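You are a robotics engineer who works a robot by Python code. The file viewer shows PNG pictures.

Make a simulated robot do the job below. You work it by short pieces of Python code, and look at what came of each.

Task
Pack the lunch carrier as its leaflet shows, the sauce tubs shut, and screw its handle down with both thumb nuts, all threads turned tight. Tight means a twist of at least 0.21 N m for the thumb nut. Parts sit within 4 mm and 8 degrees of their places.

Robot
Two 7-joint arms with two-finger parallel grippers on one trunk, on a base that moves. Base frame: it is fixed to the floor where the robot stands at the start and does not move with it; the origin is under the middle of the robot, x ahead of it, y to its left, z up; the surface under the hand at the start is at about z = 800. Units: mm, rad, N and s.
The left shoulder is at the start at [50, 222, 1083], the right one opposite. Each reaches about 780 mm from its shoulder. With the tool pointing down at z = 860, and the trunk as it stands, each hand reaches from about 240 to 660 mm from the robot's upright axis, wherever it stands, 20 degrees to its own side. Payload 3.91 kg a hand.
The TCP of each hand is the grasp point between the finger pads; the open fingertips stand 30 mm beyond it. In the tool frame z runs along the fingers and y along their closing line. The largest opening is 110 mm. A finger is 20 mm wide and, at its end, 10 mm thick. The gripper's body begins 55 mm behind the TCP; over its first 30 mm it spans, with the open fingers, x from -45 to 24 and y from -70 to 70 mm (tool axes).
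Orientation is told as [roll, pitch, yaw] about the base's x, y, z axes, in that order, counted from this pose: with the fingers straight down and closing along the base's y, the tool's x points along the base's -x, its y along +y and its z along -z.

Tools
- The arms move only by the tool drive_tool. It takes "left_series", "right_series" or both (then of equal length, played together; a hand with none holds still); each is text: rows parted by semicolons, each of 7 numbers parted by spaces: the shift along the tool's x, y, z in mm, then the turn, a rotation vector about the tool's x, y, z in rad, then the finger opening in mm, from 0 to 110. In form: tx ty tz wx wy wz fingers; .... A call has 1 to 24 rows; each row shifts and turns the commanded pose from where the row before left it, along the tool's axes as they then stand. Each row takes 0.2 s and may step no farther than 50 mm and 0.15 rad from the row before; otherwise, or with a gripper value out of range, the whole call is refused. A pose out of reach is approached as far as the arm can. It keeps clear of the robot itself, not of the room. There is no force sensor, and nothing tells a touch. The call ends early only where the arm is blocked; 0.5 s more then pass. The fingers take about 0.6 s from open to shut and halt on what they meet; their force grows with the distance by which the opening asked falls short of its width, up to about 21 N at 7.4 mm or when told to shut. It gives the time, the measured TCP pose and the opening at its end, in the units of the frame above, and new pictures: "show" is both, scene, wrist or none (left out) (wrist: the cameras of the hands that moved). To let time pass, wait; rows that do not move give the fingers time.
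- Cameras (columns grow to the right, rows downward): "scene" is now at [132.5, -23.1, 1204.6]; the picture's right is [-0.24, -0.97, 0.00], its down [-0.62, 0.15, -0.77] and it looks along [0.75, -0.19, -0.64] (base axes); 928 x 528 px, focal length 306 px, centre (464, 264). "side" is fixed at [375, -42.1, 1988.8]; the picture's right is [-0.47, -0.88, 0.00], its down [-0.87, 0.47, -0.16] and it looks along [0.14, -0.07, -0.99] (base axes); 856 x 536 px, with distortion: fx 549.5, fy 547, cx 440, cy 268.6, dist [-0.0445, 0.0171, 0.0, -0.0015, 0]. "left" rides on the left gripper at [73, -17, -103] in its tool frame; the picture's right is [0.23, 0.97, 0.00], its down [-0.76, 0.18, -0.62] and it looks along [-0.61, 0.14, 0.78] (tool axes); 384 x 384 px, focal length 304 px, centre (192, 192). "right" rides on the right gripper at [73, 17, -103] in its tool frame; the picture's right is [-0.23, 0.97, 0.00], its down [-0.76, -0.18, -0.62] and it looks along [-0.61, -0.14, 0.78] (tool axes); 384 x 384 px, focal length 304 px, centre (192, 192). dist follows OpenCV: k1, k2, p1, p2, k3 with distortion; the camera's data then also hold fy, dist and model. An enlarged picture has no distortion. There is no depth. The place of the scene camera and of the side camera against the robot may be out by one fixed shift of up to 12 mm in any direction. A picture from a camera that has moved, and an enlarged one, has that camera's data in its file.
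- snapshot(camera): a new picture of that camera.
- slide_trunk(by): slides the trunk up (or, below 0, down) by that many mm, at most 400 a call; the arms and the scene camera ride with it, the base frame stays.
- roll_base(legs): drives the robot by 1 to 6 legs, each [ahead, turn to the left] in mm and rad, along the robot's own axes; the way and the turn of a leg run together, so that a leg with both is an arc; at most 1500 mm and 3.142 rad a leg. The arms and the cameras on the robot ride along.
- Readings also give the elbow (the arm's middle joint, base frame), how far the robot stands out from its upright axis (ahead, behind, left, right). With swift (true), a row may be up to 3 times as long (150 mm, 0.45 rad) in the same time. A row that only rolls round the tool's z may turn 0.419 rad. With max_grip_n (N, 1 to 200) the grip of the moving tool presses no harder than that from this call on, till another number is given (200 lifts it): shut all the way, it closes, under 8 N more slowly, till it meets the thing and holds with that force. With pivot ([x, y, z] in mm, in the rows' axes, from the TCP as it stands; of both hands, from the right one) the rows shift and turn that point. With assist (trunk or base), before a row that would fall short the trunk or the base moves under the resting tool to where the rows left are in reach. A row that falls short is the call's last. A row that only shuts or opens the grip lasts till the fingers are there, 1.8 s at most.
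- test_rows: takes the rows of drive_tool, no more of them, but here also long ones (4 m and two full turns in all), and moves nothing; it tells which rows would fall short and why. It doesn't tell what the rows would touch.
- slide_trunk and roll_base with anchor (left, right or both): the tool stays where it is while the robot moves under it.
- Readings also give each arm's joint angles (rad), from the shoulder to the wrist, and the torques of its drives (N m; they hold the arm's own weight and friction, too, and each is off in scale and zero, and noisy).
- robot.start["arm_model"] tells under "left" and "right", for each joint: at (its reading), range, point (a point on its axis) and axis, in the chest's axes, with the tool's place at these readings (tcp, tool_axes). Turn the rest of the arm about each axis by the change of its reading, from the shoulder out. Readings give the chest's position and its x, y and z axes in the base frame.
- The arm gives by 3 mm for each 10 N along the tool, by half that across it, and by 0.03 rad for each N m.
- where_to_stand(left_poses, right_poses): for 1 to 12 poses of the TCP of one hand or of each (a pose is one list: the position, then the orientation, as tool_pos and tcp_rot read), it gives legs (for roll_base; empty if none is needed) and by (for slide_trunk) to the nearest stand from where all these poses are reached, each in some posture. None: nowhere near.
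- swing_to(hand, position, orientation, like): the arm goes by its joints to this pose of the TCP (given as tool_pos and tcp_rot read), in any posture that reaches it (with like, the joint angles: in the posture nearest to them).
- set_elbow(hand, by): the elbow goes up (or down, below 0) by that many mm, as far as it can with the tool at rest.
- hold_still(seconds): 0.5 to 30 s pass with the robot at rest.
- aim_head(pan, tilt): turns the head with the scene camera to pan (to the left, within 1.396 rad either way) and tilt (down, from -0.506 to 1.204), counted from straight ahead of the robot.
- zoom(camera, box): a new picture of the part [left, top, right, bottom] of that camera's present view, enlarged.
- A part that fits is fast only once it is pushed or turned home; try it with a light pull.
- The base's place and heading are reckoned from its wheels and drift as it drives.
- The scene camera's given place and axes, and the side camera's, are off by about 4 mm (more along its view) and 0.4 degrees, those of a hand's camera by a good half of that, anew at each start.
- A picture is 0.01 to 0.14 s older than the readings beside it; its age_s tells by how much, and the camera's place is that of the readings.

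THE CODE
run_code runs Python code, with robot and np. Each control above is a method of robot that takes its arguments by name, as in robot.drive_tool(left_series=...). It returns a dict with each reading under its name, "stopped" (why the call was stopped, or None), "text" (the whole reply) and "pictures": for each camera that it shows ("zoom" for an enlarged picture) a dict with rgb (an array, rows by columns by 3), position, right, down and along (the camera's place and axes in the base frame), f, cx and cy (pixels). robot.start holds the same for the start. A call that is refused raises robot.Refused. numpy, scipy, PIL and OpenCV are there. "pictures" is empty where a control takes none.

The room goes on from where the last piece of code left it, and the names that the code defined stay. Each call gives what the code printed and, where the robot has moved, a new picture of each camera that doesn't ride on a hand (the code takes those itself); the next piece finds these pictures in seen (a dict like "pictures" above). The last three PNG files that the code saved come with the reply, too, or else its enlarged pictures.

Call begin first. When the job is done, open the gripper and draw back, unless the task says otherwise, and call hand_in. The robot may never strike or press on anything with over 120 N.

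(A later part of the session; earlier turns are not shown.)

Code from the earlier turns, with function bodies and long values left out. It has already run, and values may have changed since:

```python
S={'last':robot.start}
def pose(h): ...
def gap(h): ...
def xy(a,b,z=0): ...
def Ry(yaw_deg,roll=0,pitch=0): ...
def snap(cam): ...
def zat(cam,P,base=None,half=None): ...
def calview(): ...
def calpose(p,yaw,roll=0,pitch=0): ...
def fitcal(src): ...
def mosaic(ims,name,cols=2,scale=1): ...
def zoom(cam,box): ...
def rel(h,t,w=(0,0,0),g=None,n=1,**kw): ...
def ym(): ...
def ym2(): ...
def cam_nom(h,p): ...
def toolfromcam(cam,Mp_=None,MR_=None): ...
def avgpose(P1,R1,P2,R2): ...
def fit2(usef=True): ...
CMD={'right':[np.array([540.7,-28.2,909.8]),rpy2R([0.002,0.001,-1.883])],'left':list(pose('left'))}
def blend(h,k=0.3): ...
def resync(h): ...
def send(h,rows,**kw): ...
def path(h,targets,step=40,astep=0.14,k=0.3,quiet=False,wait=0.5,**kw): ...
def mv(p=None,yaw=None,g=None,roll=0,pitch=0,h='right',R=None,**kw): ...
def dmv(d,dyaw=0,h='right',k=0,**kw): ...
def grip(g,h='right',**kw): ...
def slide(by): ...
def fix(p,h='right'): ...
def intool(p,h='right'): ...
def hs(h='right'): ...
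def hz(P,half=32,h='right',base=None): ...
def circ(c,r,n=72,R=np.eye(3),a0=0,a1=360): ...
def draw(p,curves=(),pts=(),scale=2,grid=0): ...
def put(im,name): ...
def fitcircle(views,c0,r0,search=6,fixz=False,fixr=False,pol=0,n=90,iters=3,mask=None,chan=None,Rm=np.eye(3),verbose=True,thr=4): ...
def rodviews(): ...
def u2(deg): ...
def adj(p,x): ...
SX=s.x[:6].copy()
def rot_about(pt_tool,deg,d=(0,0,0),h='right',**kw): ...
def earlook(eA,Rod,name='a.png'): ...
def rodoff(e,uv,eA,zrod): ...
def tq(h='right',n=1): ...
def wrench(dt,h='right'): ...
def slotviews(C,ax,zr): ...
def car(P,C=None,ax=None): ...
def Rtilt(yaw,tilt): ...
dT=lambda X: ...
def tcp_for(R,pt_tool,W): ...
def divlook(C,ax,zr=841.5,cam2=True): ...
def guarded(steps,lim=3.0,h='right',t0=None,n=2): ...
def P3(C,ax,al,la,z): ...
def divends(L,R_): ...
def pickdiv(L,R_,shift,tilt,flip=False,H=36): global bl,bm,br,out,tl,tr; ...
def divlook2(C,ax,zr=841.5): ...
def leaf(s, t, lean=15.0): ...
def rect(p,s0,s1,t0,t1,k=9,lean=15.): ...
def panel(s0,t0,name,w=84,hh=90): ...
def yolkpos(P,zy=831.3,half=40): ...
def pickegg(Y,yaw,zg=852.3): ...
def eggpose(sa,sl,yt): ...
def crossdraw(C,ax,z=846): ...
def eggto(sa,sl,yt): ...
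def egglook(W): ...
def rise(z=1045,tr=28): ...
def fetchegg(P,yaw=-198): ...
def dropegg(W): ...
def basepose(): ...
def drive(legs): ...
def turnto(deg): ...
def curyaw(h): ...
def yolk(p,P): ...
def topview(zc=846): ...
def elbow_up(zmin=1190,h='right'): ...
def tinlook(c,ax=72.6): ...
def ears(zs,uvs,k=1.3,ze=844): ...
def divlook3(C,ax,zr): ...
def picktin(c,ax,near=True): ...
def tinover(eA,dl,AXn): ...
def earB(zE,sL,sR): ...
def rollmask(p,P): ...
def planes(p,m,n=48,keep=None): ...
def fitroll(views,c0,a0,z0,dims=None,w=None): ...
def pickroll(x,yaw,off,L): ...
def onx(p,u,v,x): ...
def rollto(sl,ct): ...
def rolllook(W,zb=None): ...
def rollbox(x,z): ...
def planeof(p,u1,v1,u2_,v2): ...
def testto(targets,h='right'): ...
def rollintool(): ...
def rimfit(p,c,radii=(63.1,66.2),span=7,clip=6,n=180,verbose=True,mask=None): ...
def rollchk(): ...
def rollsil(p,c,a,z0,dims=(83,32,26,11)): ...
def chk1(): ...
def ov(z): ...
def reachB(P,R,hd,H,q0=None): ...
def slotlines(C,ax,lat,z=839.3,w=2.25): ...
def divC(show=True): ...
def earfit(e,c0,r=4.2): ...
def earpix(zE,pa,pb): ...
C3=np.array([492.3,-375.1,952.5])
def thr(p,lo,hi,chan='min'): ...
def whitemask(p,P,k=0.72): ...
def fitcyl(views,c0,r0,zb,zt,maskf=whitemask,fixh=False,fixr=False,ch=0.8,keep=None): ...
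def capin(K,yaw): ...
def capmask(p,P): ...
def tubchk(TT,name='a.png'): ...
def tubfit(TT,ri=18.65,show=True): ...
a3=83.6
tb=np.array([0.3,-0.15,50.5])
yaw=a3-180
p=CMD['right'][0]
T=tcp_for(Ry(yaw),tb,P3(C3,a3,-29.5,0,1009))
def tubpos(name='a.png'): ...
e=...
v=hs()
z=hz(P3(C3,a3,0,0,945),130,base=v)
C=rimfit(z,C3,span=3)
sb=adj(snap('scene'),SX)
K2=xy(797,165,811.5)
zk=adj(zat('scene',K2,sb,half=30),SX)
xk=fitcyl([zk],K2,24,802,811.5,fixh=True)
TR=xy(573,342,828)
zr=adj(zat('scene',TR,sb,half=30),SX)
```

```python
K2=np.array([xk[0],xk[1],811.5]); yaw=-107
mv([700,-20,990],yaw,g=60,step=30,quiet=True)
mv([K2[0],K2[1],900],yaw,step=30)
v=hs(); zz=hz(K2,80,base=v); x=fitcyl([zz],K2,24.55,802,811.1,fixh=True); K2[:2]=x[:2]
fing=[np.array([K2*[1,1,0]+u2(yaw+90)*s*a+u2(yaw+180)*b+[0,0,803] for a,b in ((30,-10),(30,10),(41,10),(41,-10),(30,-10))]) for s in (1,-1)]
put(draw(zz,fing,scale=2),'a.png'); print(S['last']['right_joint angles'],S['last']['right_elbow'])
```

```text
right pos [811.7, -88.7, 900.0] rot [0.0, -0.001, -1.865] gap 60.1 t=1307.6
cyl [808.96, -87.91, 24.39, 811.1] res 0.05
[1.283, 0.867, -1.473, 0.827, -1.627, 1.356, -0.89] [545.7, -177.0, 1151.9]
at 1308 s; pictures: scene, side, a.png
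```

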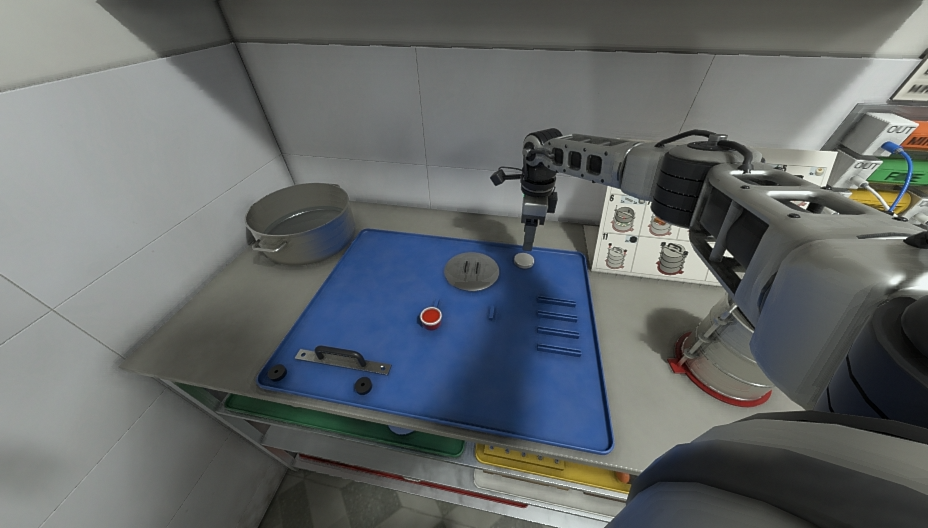

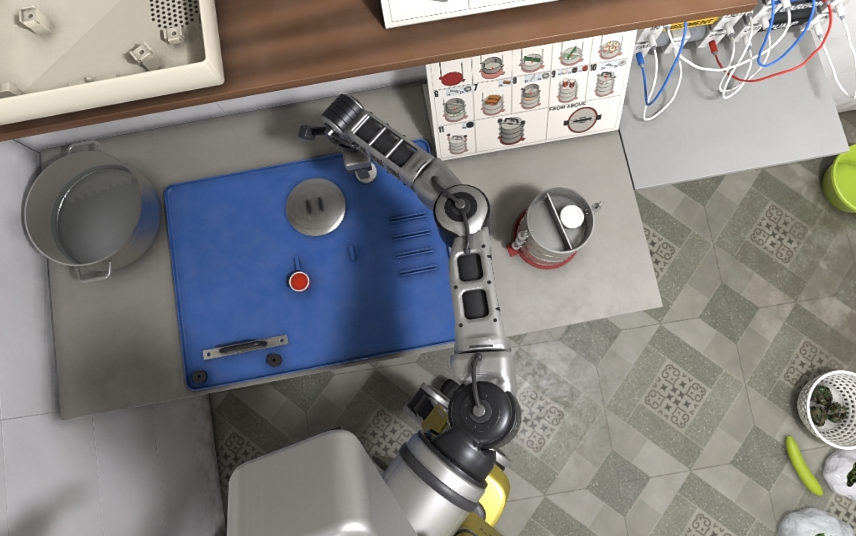

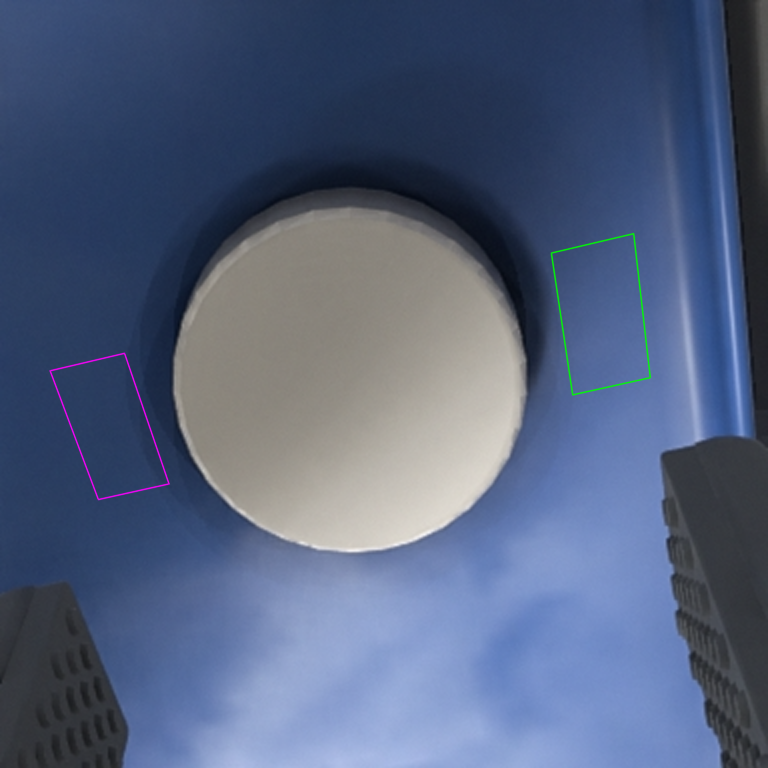

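```python
mv([K2[0],K2[1],872],yaw,g=56.5,step=15,quiet=True)
for zt_ in (852,847):
    v=hs(); zz=hz(K2,80,base=v); x=fitcyl([zz],K2,24.55,802,811.1,fixh=True); d=np.array([x[0],x[1],0])-v['P']*[1,1,0]; print('off',d)
    dmv(0.7*d+[0,0,zt_-v['P'][2]],step=12)
v=hs(); zz=hz(K2,80,base=v); x=fitcyl([zz],K2,24.55,802,811.1,fixh=True); c=zz['R'].T@(np.array([x[0],x[1],811.5])-zz['P']); print('cap in tool',c,gap('right'))
if abs(c[0])<2 and abs(c[1])<2.2:
    z0=(pose('right')[0][2]+v['P'][2])/2
    tot,hit,t0=guarded([z0-838,1.5,1.2,1.0],lim=3.0)
    if hit: slide(1.5)
    zg=pose('right')[0][2]
    grip(52,max_grip_n=14); grip(0)
    v=hs(); zg=(zg+v['P'][2])/2; print('grip z',zg,v['P'])
    slide(16)
    v=hs(); zz=intool(hz(v['P']+v['R']@np.array([0,0,27]),60,base=v)); capz=zg-811.3
    xt=fitcircle([zz],[c[0],0,capz+0.8],24.2,search=8,fixz=True,mask=lambda vi,t,uv:(np.abs(t-180)<55))
    put(draw(zz,[circ([c[0],-0.15,capz+0.8],24.2),circ([c[0],-0.15,capz+9.3],24.2)],scale=2.2),'a.png'); print(capz)
```

```text
cyl [809.24, -87.95, 24.42, 811.1] res 0.12
off [-1.2  1.2  0. ]
right pos [809.3, -88.0, 850.1] rot [0.0, -0.001, -1.865] gap 57.1 t=1310.3
cyl [809.32, -88.58, 24.42, 811.1] res 0.07
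off [-0.1 -0.1  0. ]
right pos [809.1, -87.1, 847.4] rot [0.0, -0.001, -1.865] gap 57.1 t=1311.4
cyl [809.43, -87.59, 24.43, 811.1] res 0.1
cap in tool [-0.3 -0.  35.5] 57.1
  down 9.2 z 838.7 F [-0.3 -0.1  0.2]
  down 10.7 z 836.8 F [-0.4 -0.1  0.2]
  down 11.9 z 835.5 F [-0.5 -0.   0.1]
  down 12.9 z 833.8 F [-0.7 -0.1  0.6]
gap 51.8
gap 46.8
grip z 834.2119517121591 [809.2 -87.9 834.6]
circle [-0.88, 0.01, 23.71, 23.51] n [27] med res 0.32
22.91195171215918
at 1323 s; pictures: scene, side, a.png
```

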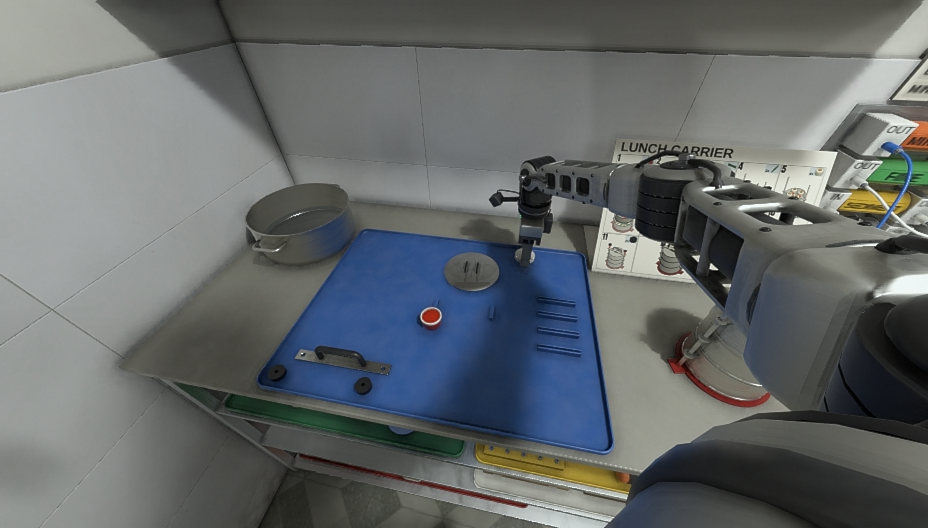

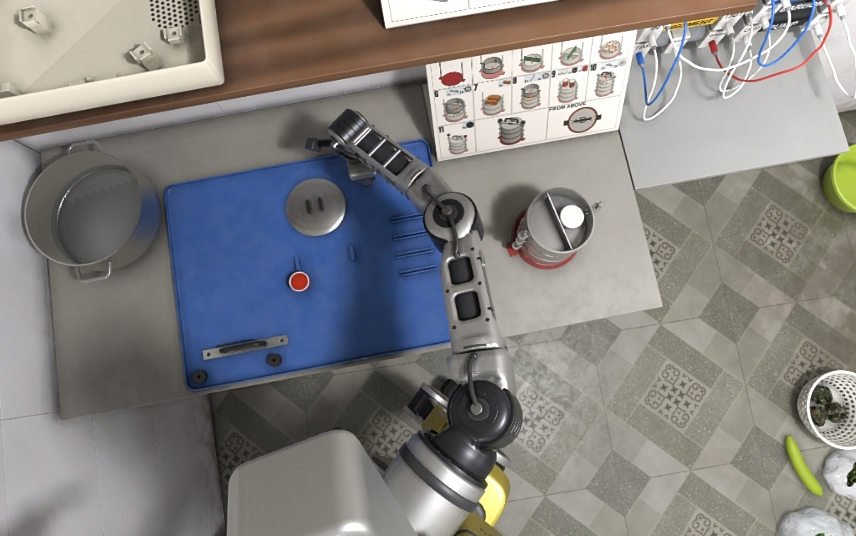

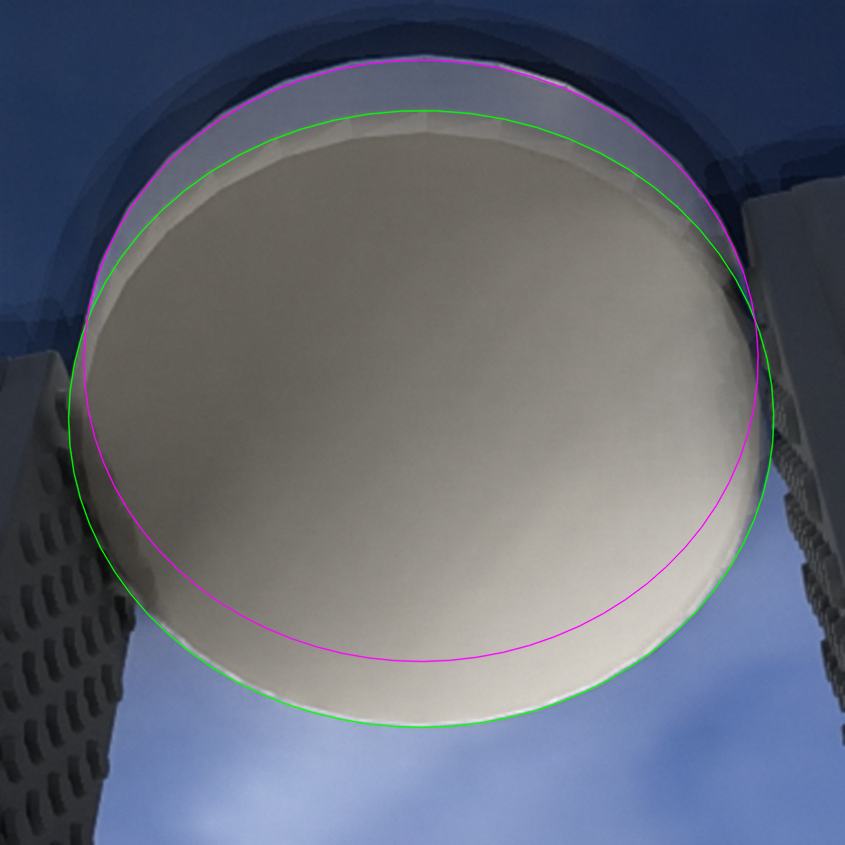

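```python
cp=np.array([-0.15,-0.15,capz+9.3])
TR=np.array([TR[0]+1,TR[1]-1,828.])
p=CMD['right'][0]; mv([p[0]-10,p[1],915],step=20,quiet=True)
T=tcp_for(Ry(-107),cp,[TR[0],TR[1],828+48]); mv(T,-107,step=30); resync('right')
x,d=tubfit(TR)
```

```text
right pos [651.7, 147.5, 907.6] rot [0.001, 0.002, -1.871] gap 46.8 t=1328.8
circle [651.57, 146.82, 828.0, 18.65] n [39] med res 0.31
tub - cap [-0.17, -0.3, -47.6]
at 1329 s; pictures: scene, side, a.png
```

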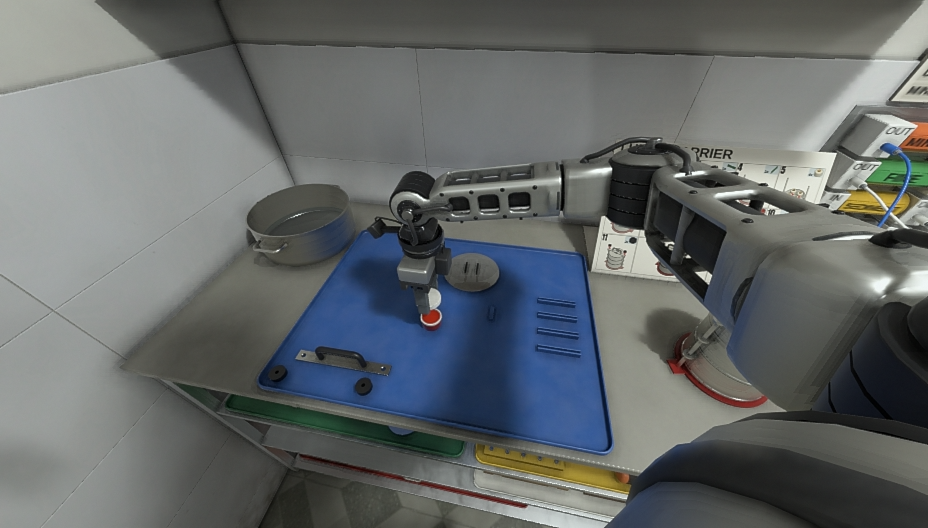

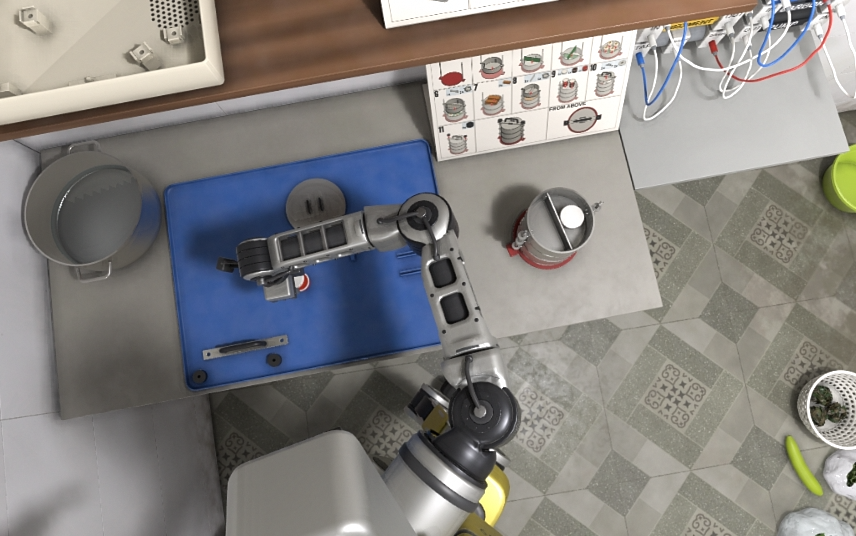

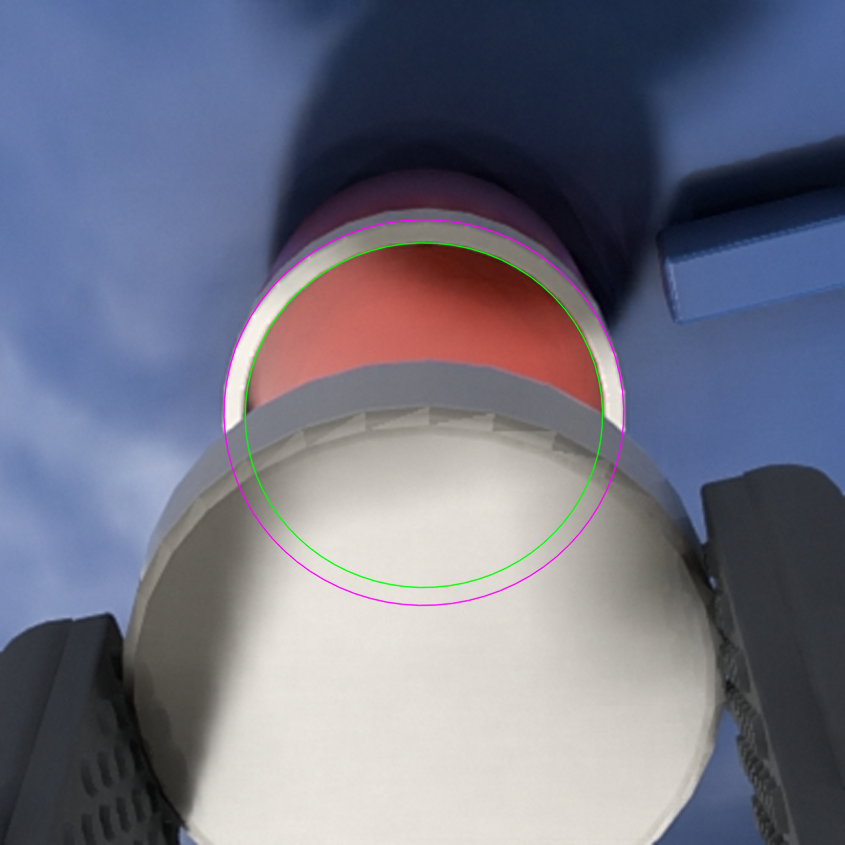

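```python
TR=x.copy(); slide(-15); x,d=tubfit(TR)
if np.linalg.norm(d)<0.75:
    zc=(pose('right')[0]+pose('right')[1]@cp)[2]; slide(-(zc-832))
    tot,hit,t0=guarded([3,2,2,2,1.5,1,1,1,1],lim=3.5)
    zseat=pose('right')[0][2]; print('seat',zseat,'expected',852.9)
    if abs(zseat-852.9)<1.6:
        grip(0,max_grip_n=200)
        tot2,hit,t0=guarded([1.5,1.5,1,1,1],lim=14.5,t0=t0)
        zseat=pose('right')[0][2]
        slide(tot2+2+24)
    v=hs(); zz=intool(hz(v['P']+v['R']@np.array([0,0,27]),60,base=v))
    sz=adj(zat('scene',v['P']-[0,0,40],half=34),SX)
    Wb=v['P']+v['R']@np.array([cp[0],cp[1],zseat-802])
    mosaic([draw(zz,[circ(cp-[0,0,8.5],24.2),circ(cp,24.2)],scale=1.8),draw(sz,[circ(Wb,19),circ([TR[0],TR[1],802],19)],scale=1.31)[:,260:960]],'b.png')
```

```text
circle [650.54, 147.37, 828.0, 18.65] n [29] med res 0.27
tub - cap [-0.23, -0.44, -33.46]
  down 3.0 z 859.8 F [-0.2 -0.3  0.1]
  down 5.0 z 858.6 F [ 0.1  0.4 -0.3]
  down 7.0 z 856.2 F [ 0.1 -0.2  0. ]
  down 9.0 z 854.3 F [ 0.  -0.1  0.3]
  down 10.5 z 853.6 F [-0.1 -0.3  0.6]
  down 11.5 z 853.6 F [ 0.2 -0.3  2.7]
  down 12.5 z 853.4 F [-0.6 -0.8  4.4]
seat 853.4 expected 852.9
gap 46.7
  down 1.5 z 853.3 F [-0.2 -1.1  7.8]
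  down 3.0 z 853.3 F [-1.  -1.9 10.4]
  down 4.0 z 851.7 F [-1.2 -2.4 12.3]
  down 5.0 z 851.7 F [-1.7 -1.4 14.4]
  down 6.0 z 851.6 F [-1.4 -1.4 15.3]
at 1356 s; pictures: scene, side, a.png, b.png
```

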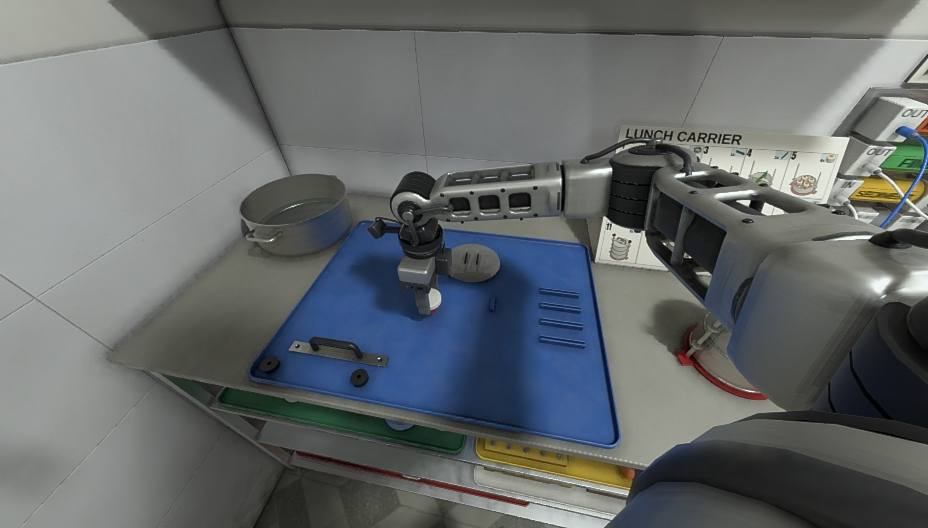

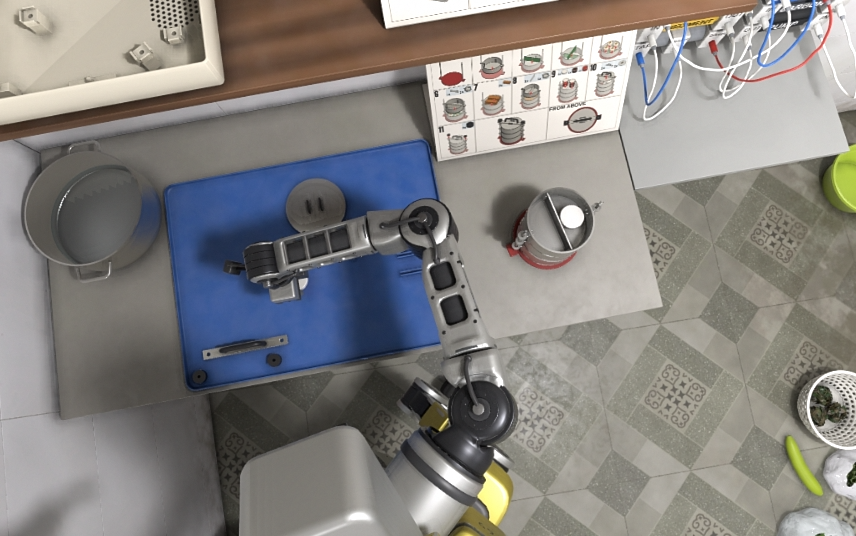

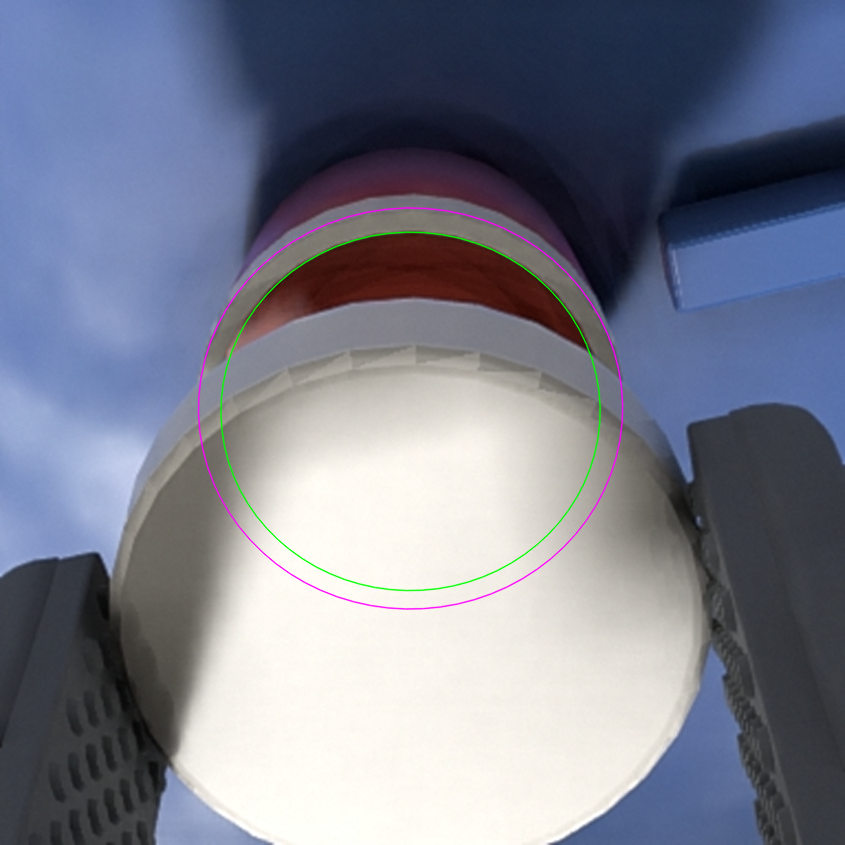

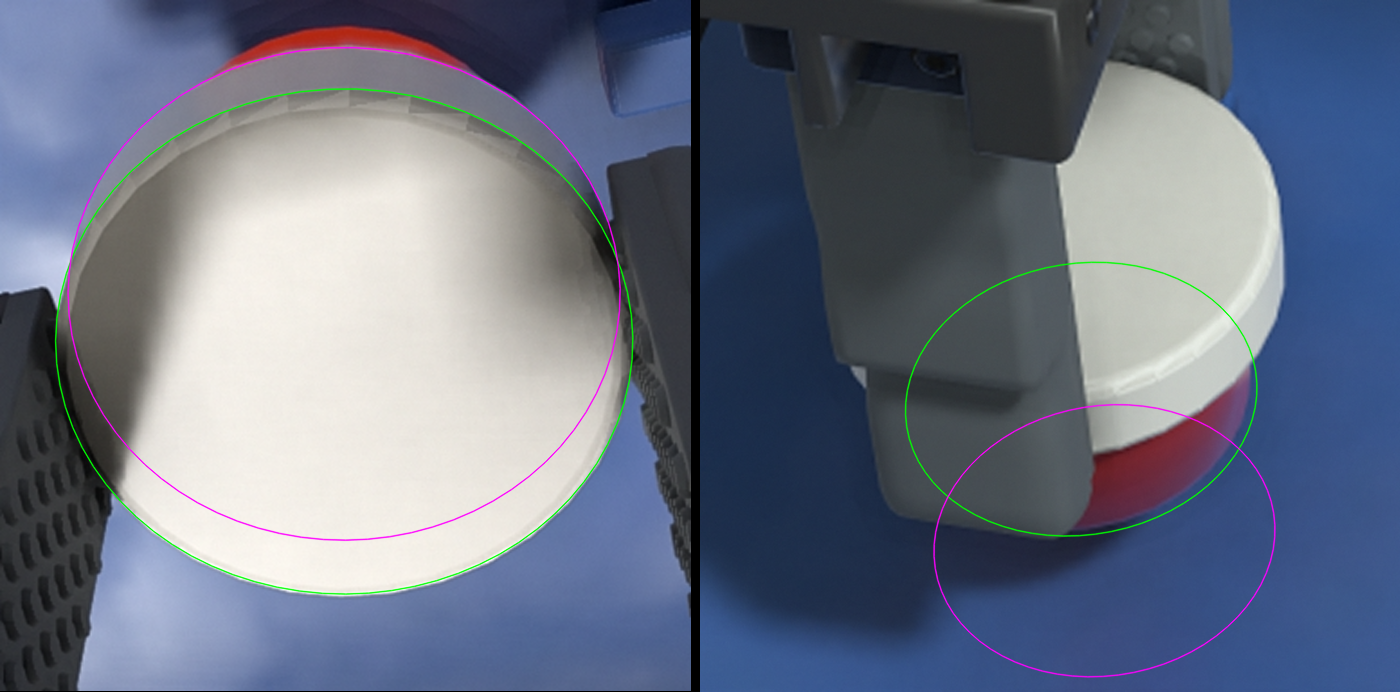

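```python
tb=np.array([-0.25,-0.15,50.3]); yaw=a3-180
slide(15)
p=CMD['right'][0]; mv([p[0],p[1],970],step=20,quiet=True); mv([615,60,1060],yaw+24,step=25,quiet=True); elbow_up()
turnto(0); resync('right')
sb=adj(snap('scene'),SX); sz=adj(zat('scene',P3(C3,a3,0,0,945),sb,half=85),SX); xb=rimfit(sz,C3,span=6)
C3=xb+[0.7,0.2,0]
T=tcp_for(Ry(yaw),tb,P3(C3,a3,29.3,0,1009)); mv(T,yaw,step=25,quiet=True)
mv(T-[0,0,45],yaw,step=15)
e=tubpos()
```

```text
base [137.5 121.8   0. ] -0.0 right pos [545.5, -133.7, 1059.7] rot [-0.003, 0.002, -1.7] gap 46.7 t=1363.6 [355.8, -346.1, 1203.4]
rim [491.3, -375.6, 952.5] score 264.8
right pos [494.3, -345.2, 1015.1] rot [-0.001, -0.006, -1.68] gap 46.7 t=1369.0
rim [491.8, -376.0, 952.5] score 220.0
tub [ 29.5  -0.6 964.8] by C3 [ 28.9  -0.7 964.8]
at 1369 s; pictures: scene, side, a.png
```

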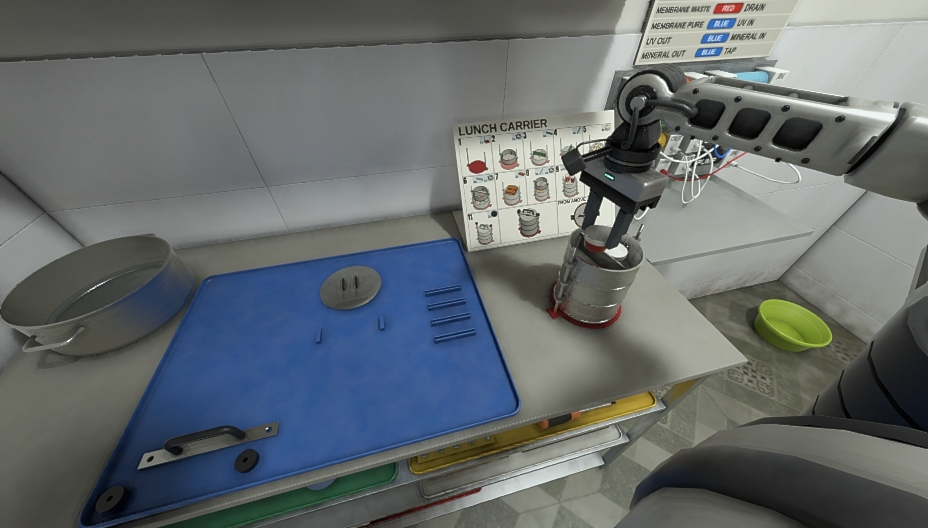

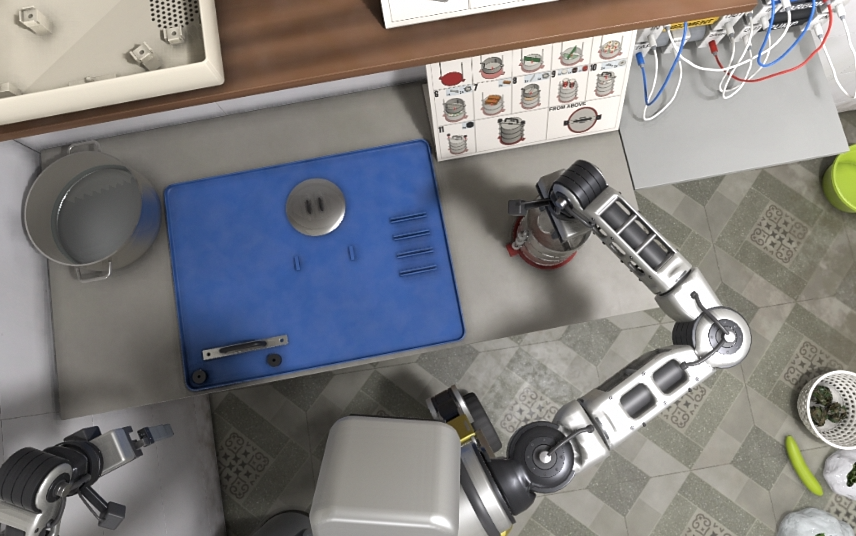

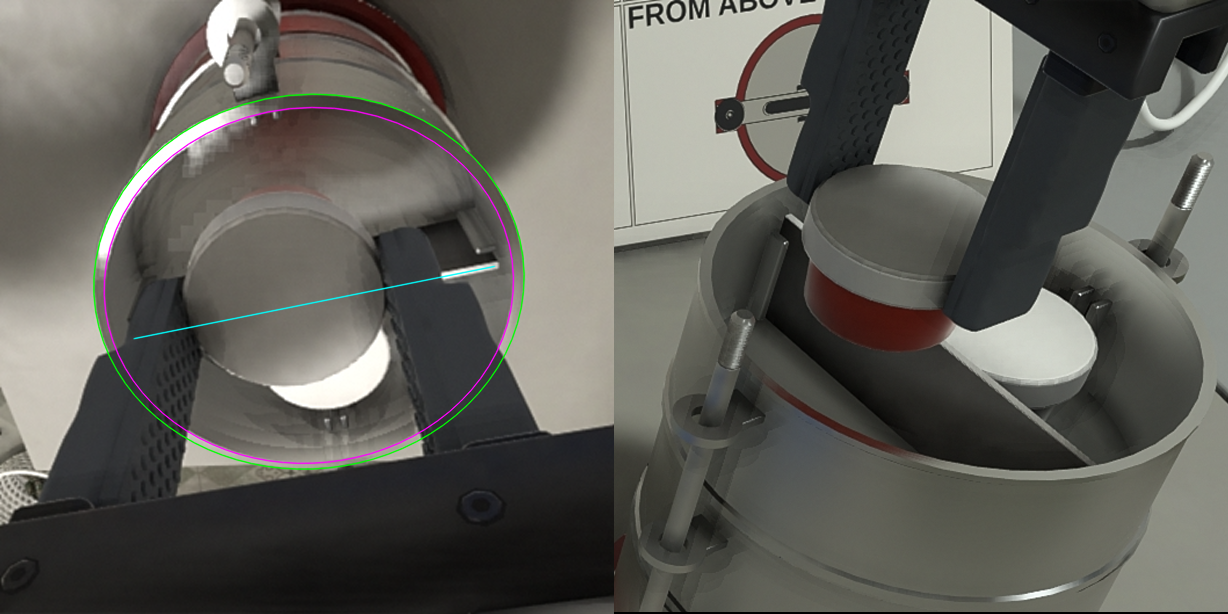

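```python
slide(-20); e=tubpos()
if abs(e[0]-29.3)<1.0 and abs(e[1])<1.3:
    tot,hit,t0=guarded([e[2]-924,4,3,4,3,2,1,1,1,1],lim=2.5)
    e=tubpos()
    if hit and abs(e[2]-906)<1.6:
        slide(1.3); grip(56); slide(20); rise(1060,35)
        mv(P3(C3,a3,30,-12,1060),yaw,g=90,step=20)
        v=hs(); z=hz(P3(C3,a3,0,0,945),130,base=v); C=rimfit(z,C3,span=3)
        put(draw(z,[circ(C,66.2),circ(P3(C,a3,-29.6,0,933.3),24.2),circ(P3(C,a3,29.6,0,933.3),24.2)],scale=2.2),'b.png')
```

```text
rim [492.6, -376.0, 952.5] score 180.0
tub [ 29.9  -0.4 945.5] by C3 [ 29.4   0.3 945.5]
  down 21.5 z 974.0 F [0.1 0.1 0.4]
  down 25.5 z 969.8 F [ 0.3 -0.1  0.2]
  down 28.5 z 967.8 F [-0.1  0.   0.4]
  down 32.5 z 962.6 F [ 0.1 -0.3  0.1]
  down 35.5 z 959.9 F [-0.   0.   0.2]
  down 37.5 z 957.0 F [ 0.4 -0.1  0.4]
  down 38.5 z 956.9 F [0.2 0.  2.8]
rim [492.8, -376.2, 952.5] score 174.3
tub [ 30.1  -0.3 906.9] by C3 [ 29.3   0.6 906.9]
gap 55.8
right pos [482.9, -346.0, 1060.5] rot [-0.003, -0.002, -1.682] gap 89.9 t=1391.5
rim [492.1, -376.1, 952.5] score 247.6
at 1392 s; pictures: scene, side, a.png, b.png
```

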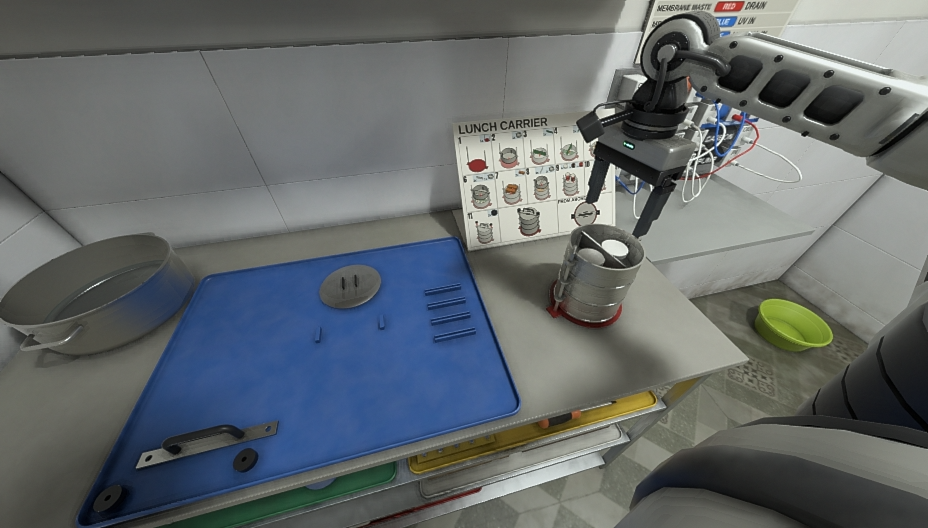

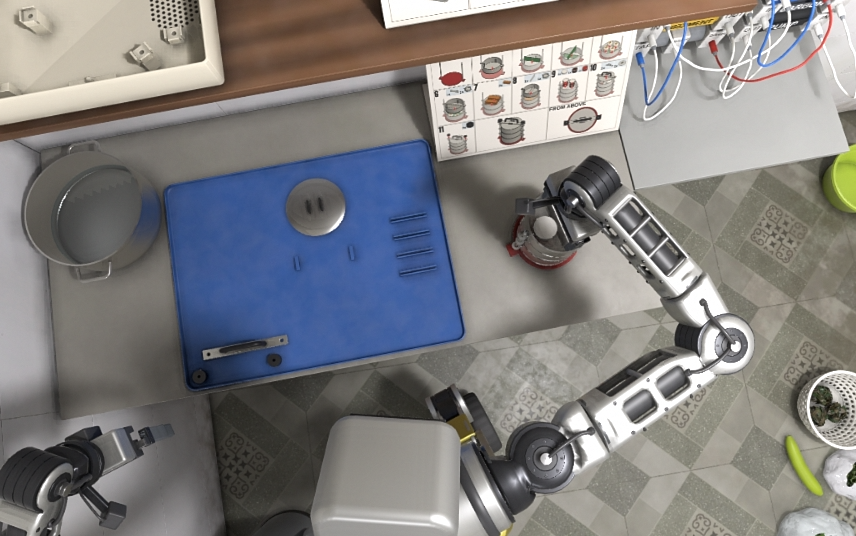

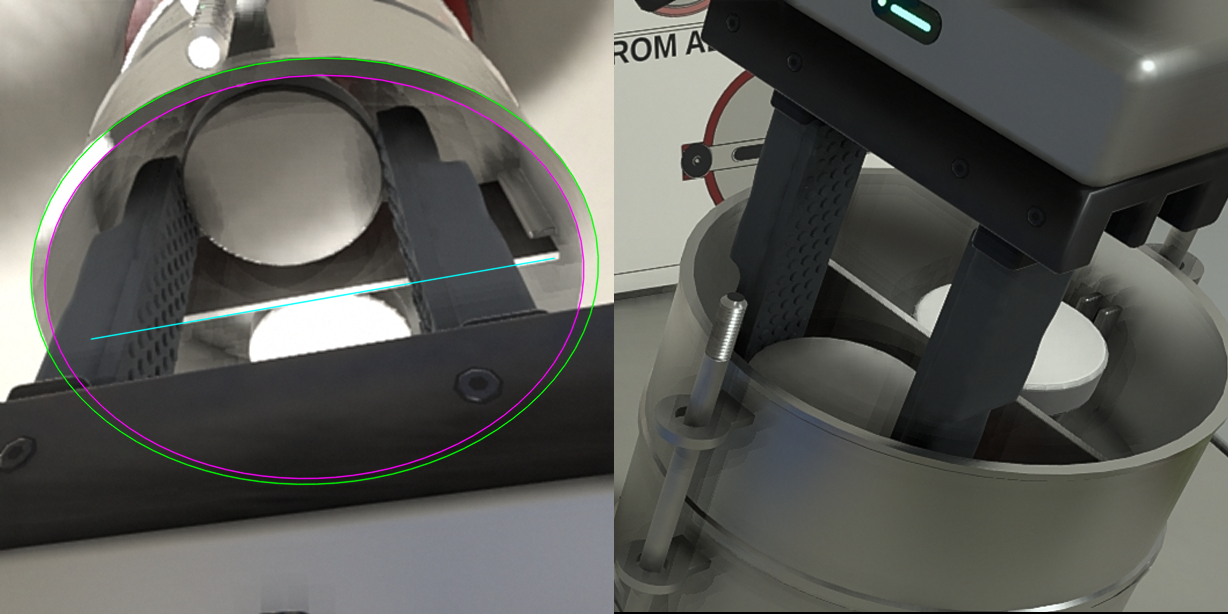

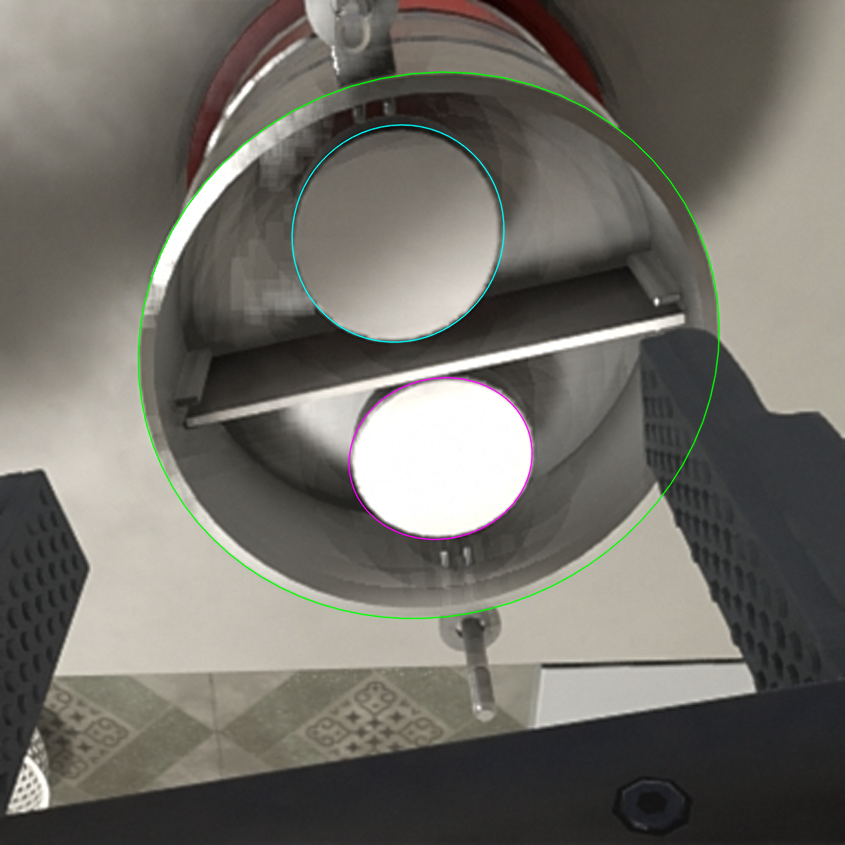

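```python
C3=np.array([492.2,-376.0,952.5])
mv([540,-150,1060],-150,step=30,quiet=True); elbow_up()
turnto(26); resync('right')
LD=xy(738,287,808)
sb=adj(snap('scene'),SX); zl=adj(zat('scene',LD,sb,half=42),SX)
put(draw(zl,[circ(LD,66)],scale=1.5),'a.png')
mv([700,60,990],-198,g=70,step=30,quiet=True)
mv([LD[0]+5,LD[1]-12,930],-198,step=25)
v=hs(); zz=hz(LD,135,base=v); put(draw(zz,[circ(LD,66)],scale=2.4),'b.png')
print(S['last']['right_joint angles'],S['last']['right_elbow'])
```

```text
base [137.6 119.    0. ] 25.55 right pos [616.9, 53.1, 1061.2] rot [-0.003, 0.002, -2.168] gap 89.9 t=1396.5 [530.1, -217.4, 1201.9]
right pos [796.5, 34.7, 932.1] rot [0.0, 0.002, 2.828] gap 69.7 t=1401.7
[1.391, 0.757, -1.501, 1.007, -1.655, 1.454, 1.011] [564.3, -134.8, 1158.7]
at 1402 s; pictures: scene, side, a.png, b.png
```

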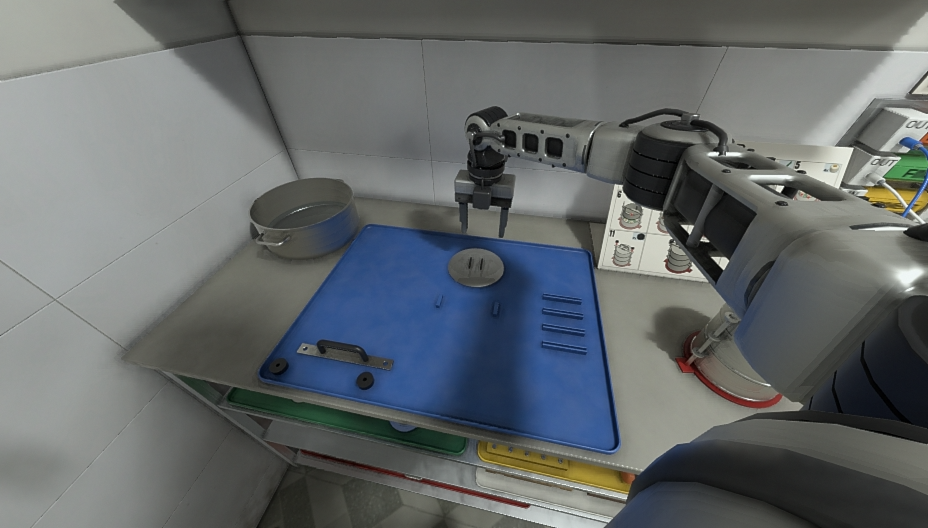

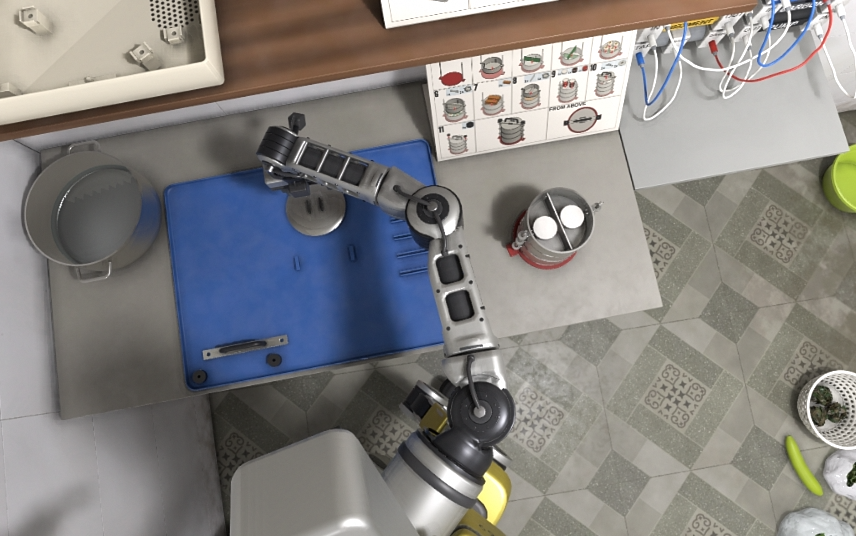

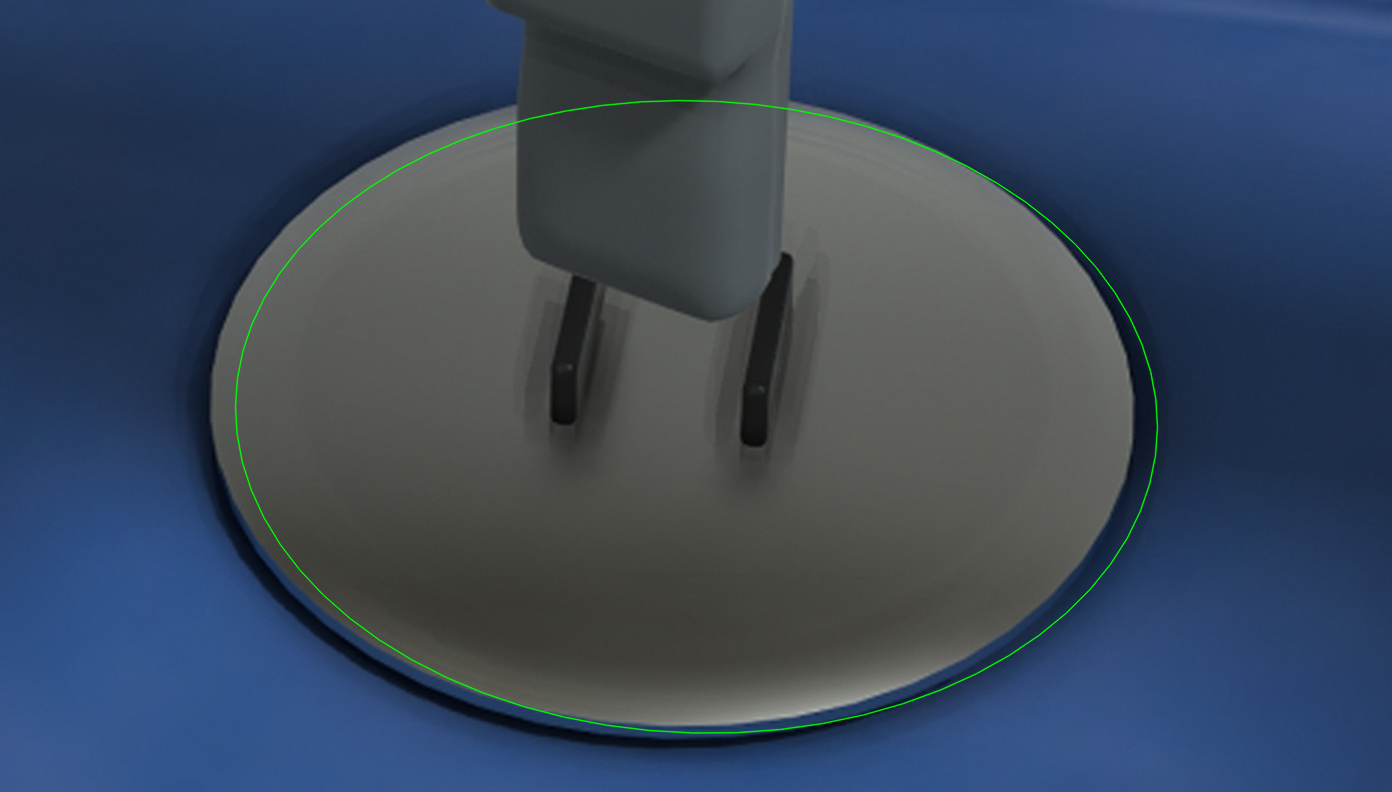

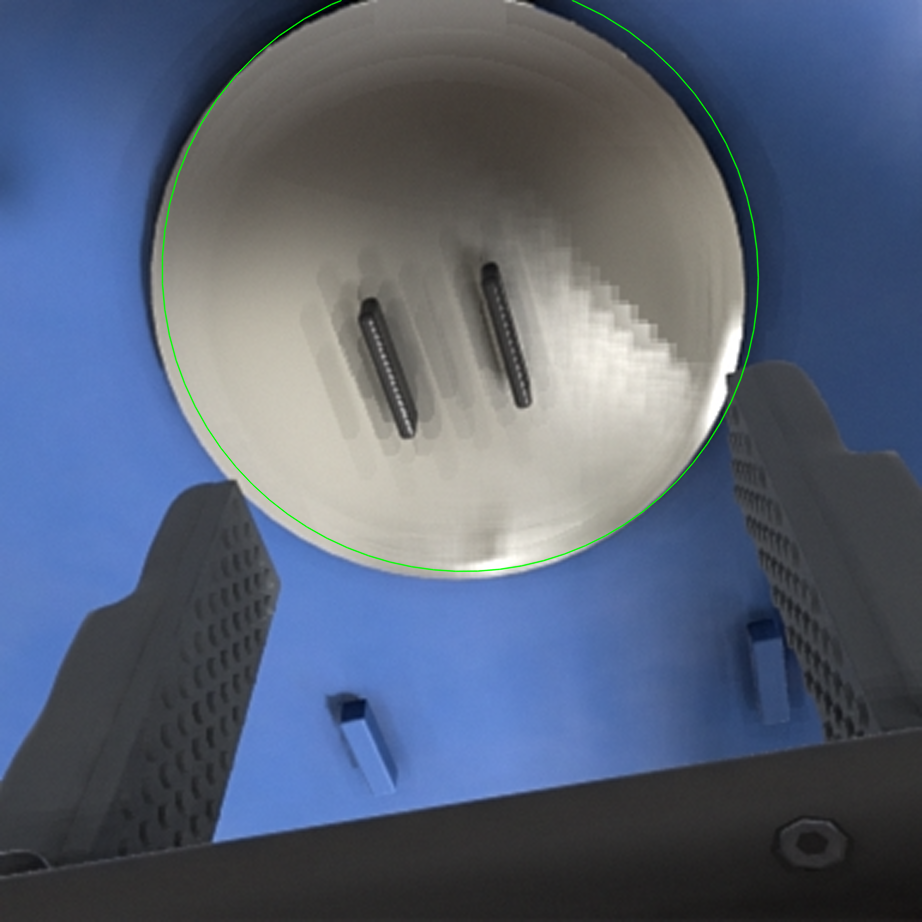

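```python
va=zz; ca=hz(LD+[0,0,8],36,base=v)
mv(LD*[1,1,0]+u2(-18)*22+u2(72)*-35+[0,0,900],-198,g=105,step=20)
v=hs(); vb=hz(LD,140,base=v); cb=hz(LD+[0,0,8],40,base=v)
sb=adj(snap('scene'),SX); zl=adj(zat('scene',LD,sb,half=42),SX)
def warm(p):
    q=dict(p); a=p['rgb'].astype(np.float32); m=np.clip((a[...,0]/(a[...,2]+1)-0.55)*500,0,160); q['rgb']=np.dstack([m]*3); return q
c0=rimfit(warm(va),LD,radii=(66,),span=6)
xl=fitcircle([warm(va),warm(vb)],c0,66,search=6,pol=-1,iters=4)
xl2=fitcircle([warm(zl)],xl[:3],xl[3],search=25,pol=-1,fixz=True,iters=4)
mosaic([draw(ca,scale=2),draw(cb,scale=2)],'a.png')
mosaic([draw(vb,[circ(xl[:3],xl[3])],scale=1.6),draw(zl,[circ(xl2[:3],xl2[3])],scale=1.16)[:,130:950]],'b.png')
```

```text
right pos [800.9, 4.6, 900.0] rot [0.0, 0.002, 2.828] gap 104.5 t=1403.2
rim [790.17, 48.0, 808.0] score 160.9
circle [791.17, 47.59, 811.77, 65.39] n [79, 83] med res 0.26
circle [788.96, 48.7, 811.77, 65.93] n [90] med res 0.69
at 1403 s; pictures: scene, side, a.png, b.png
```

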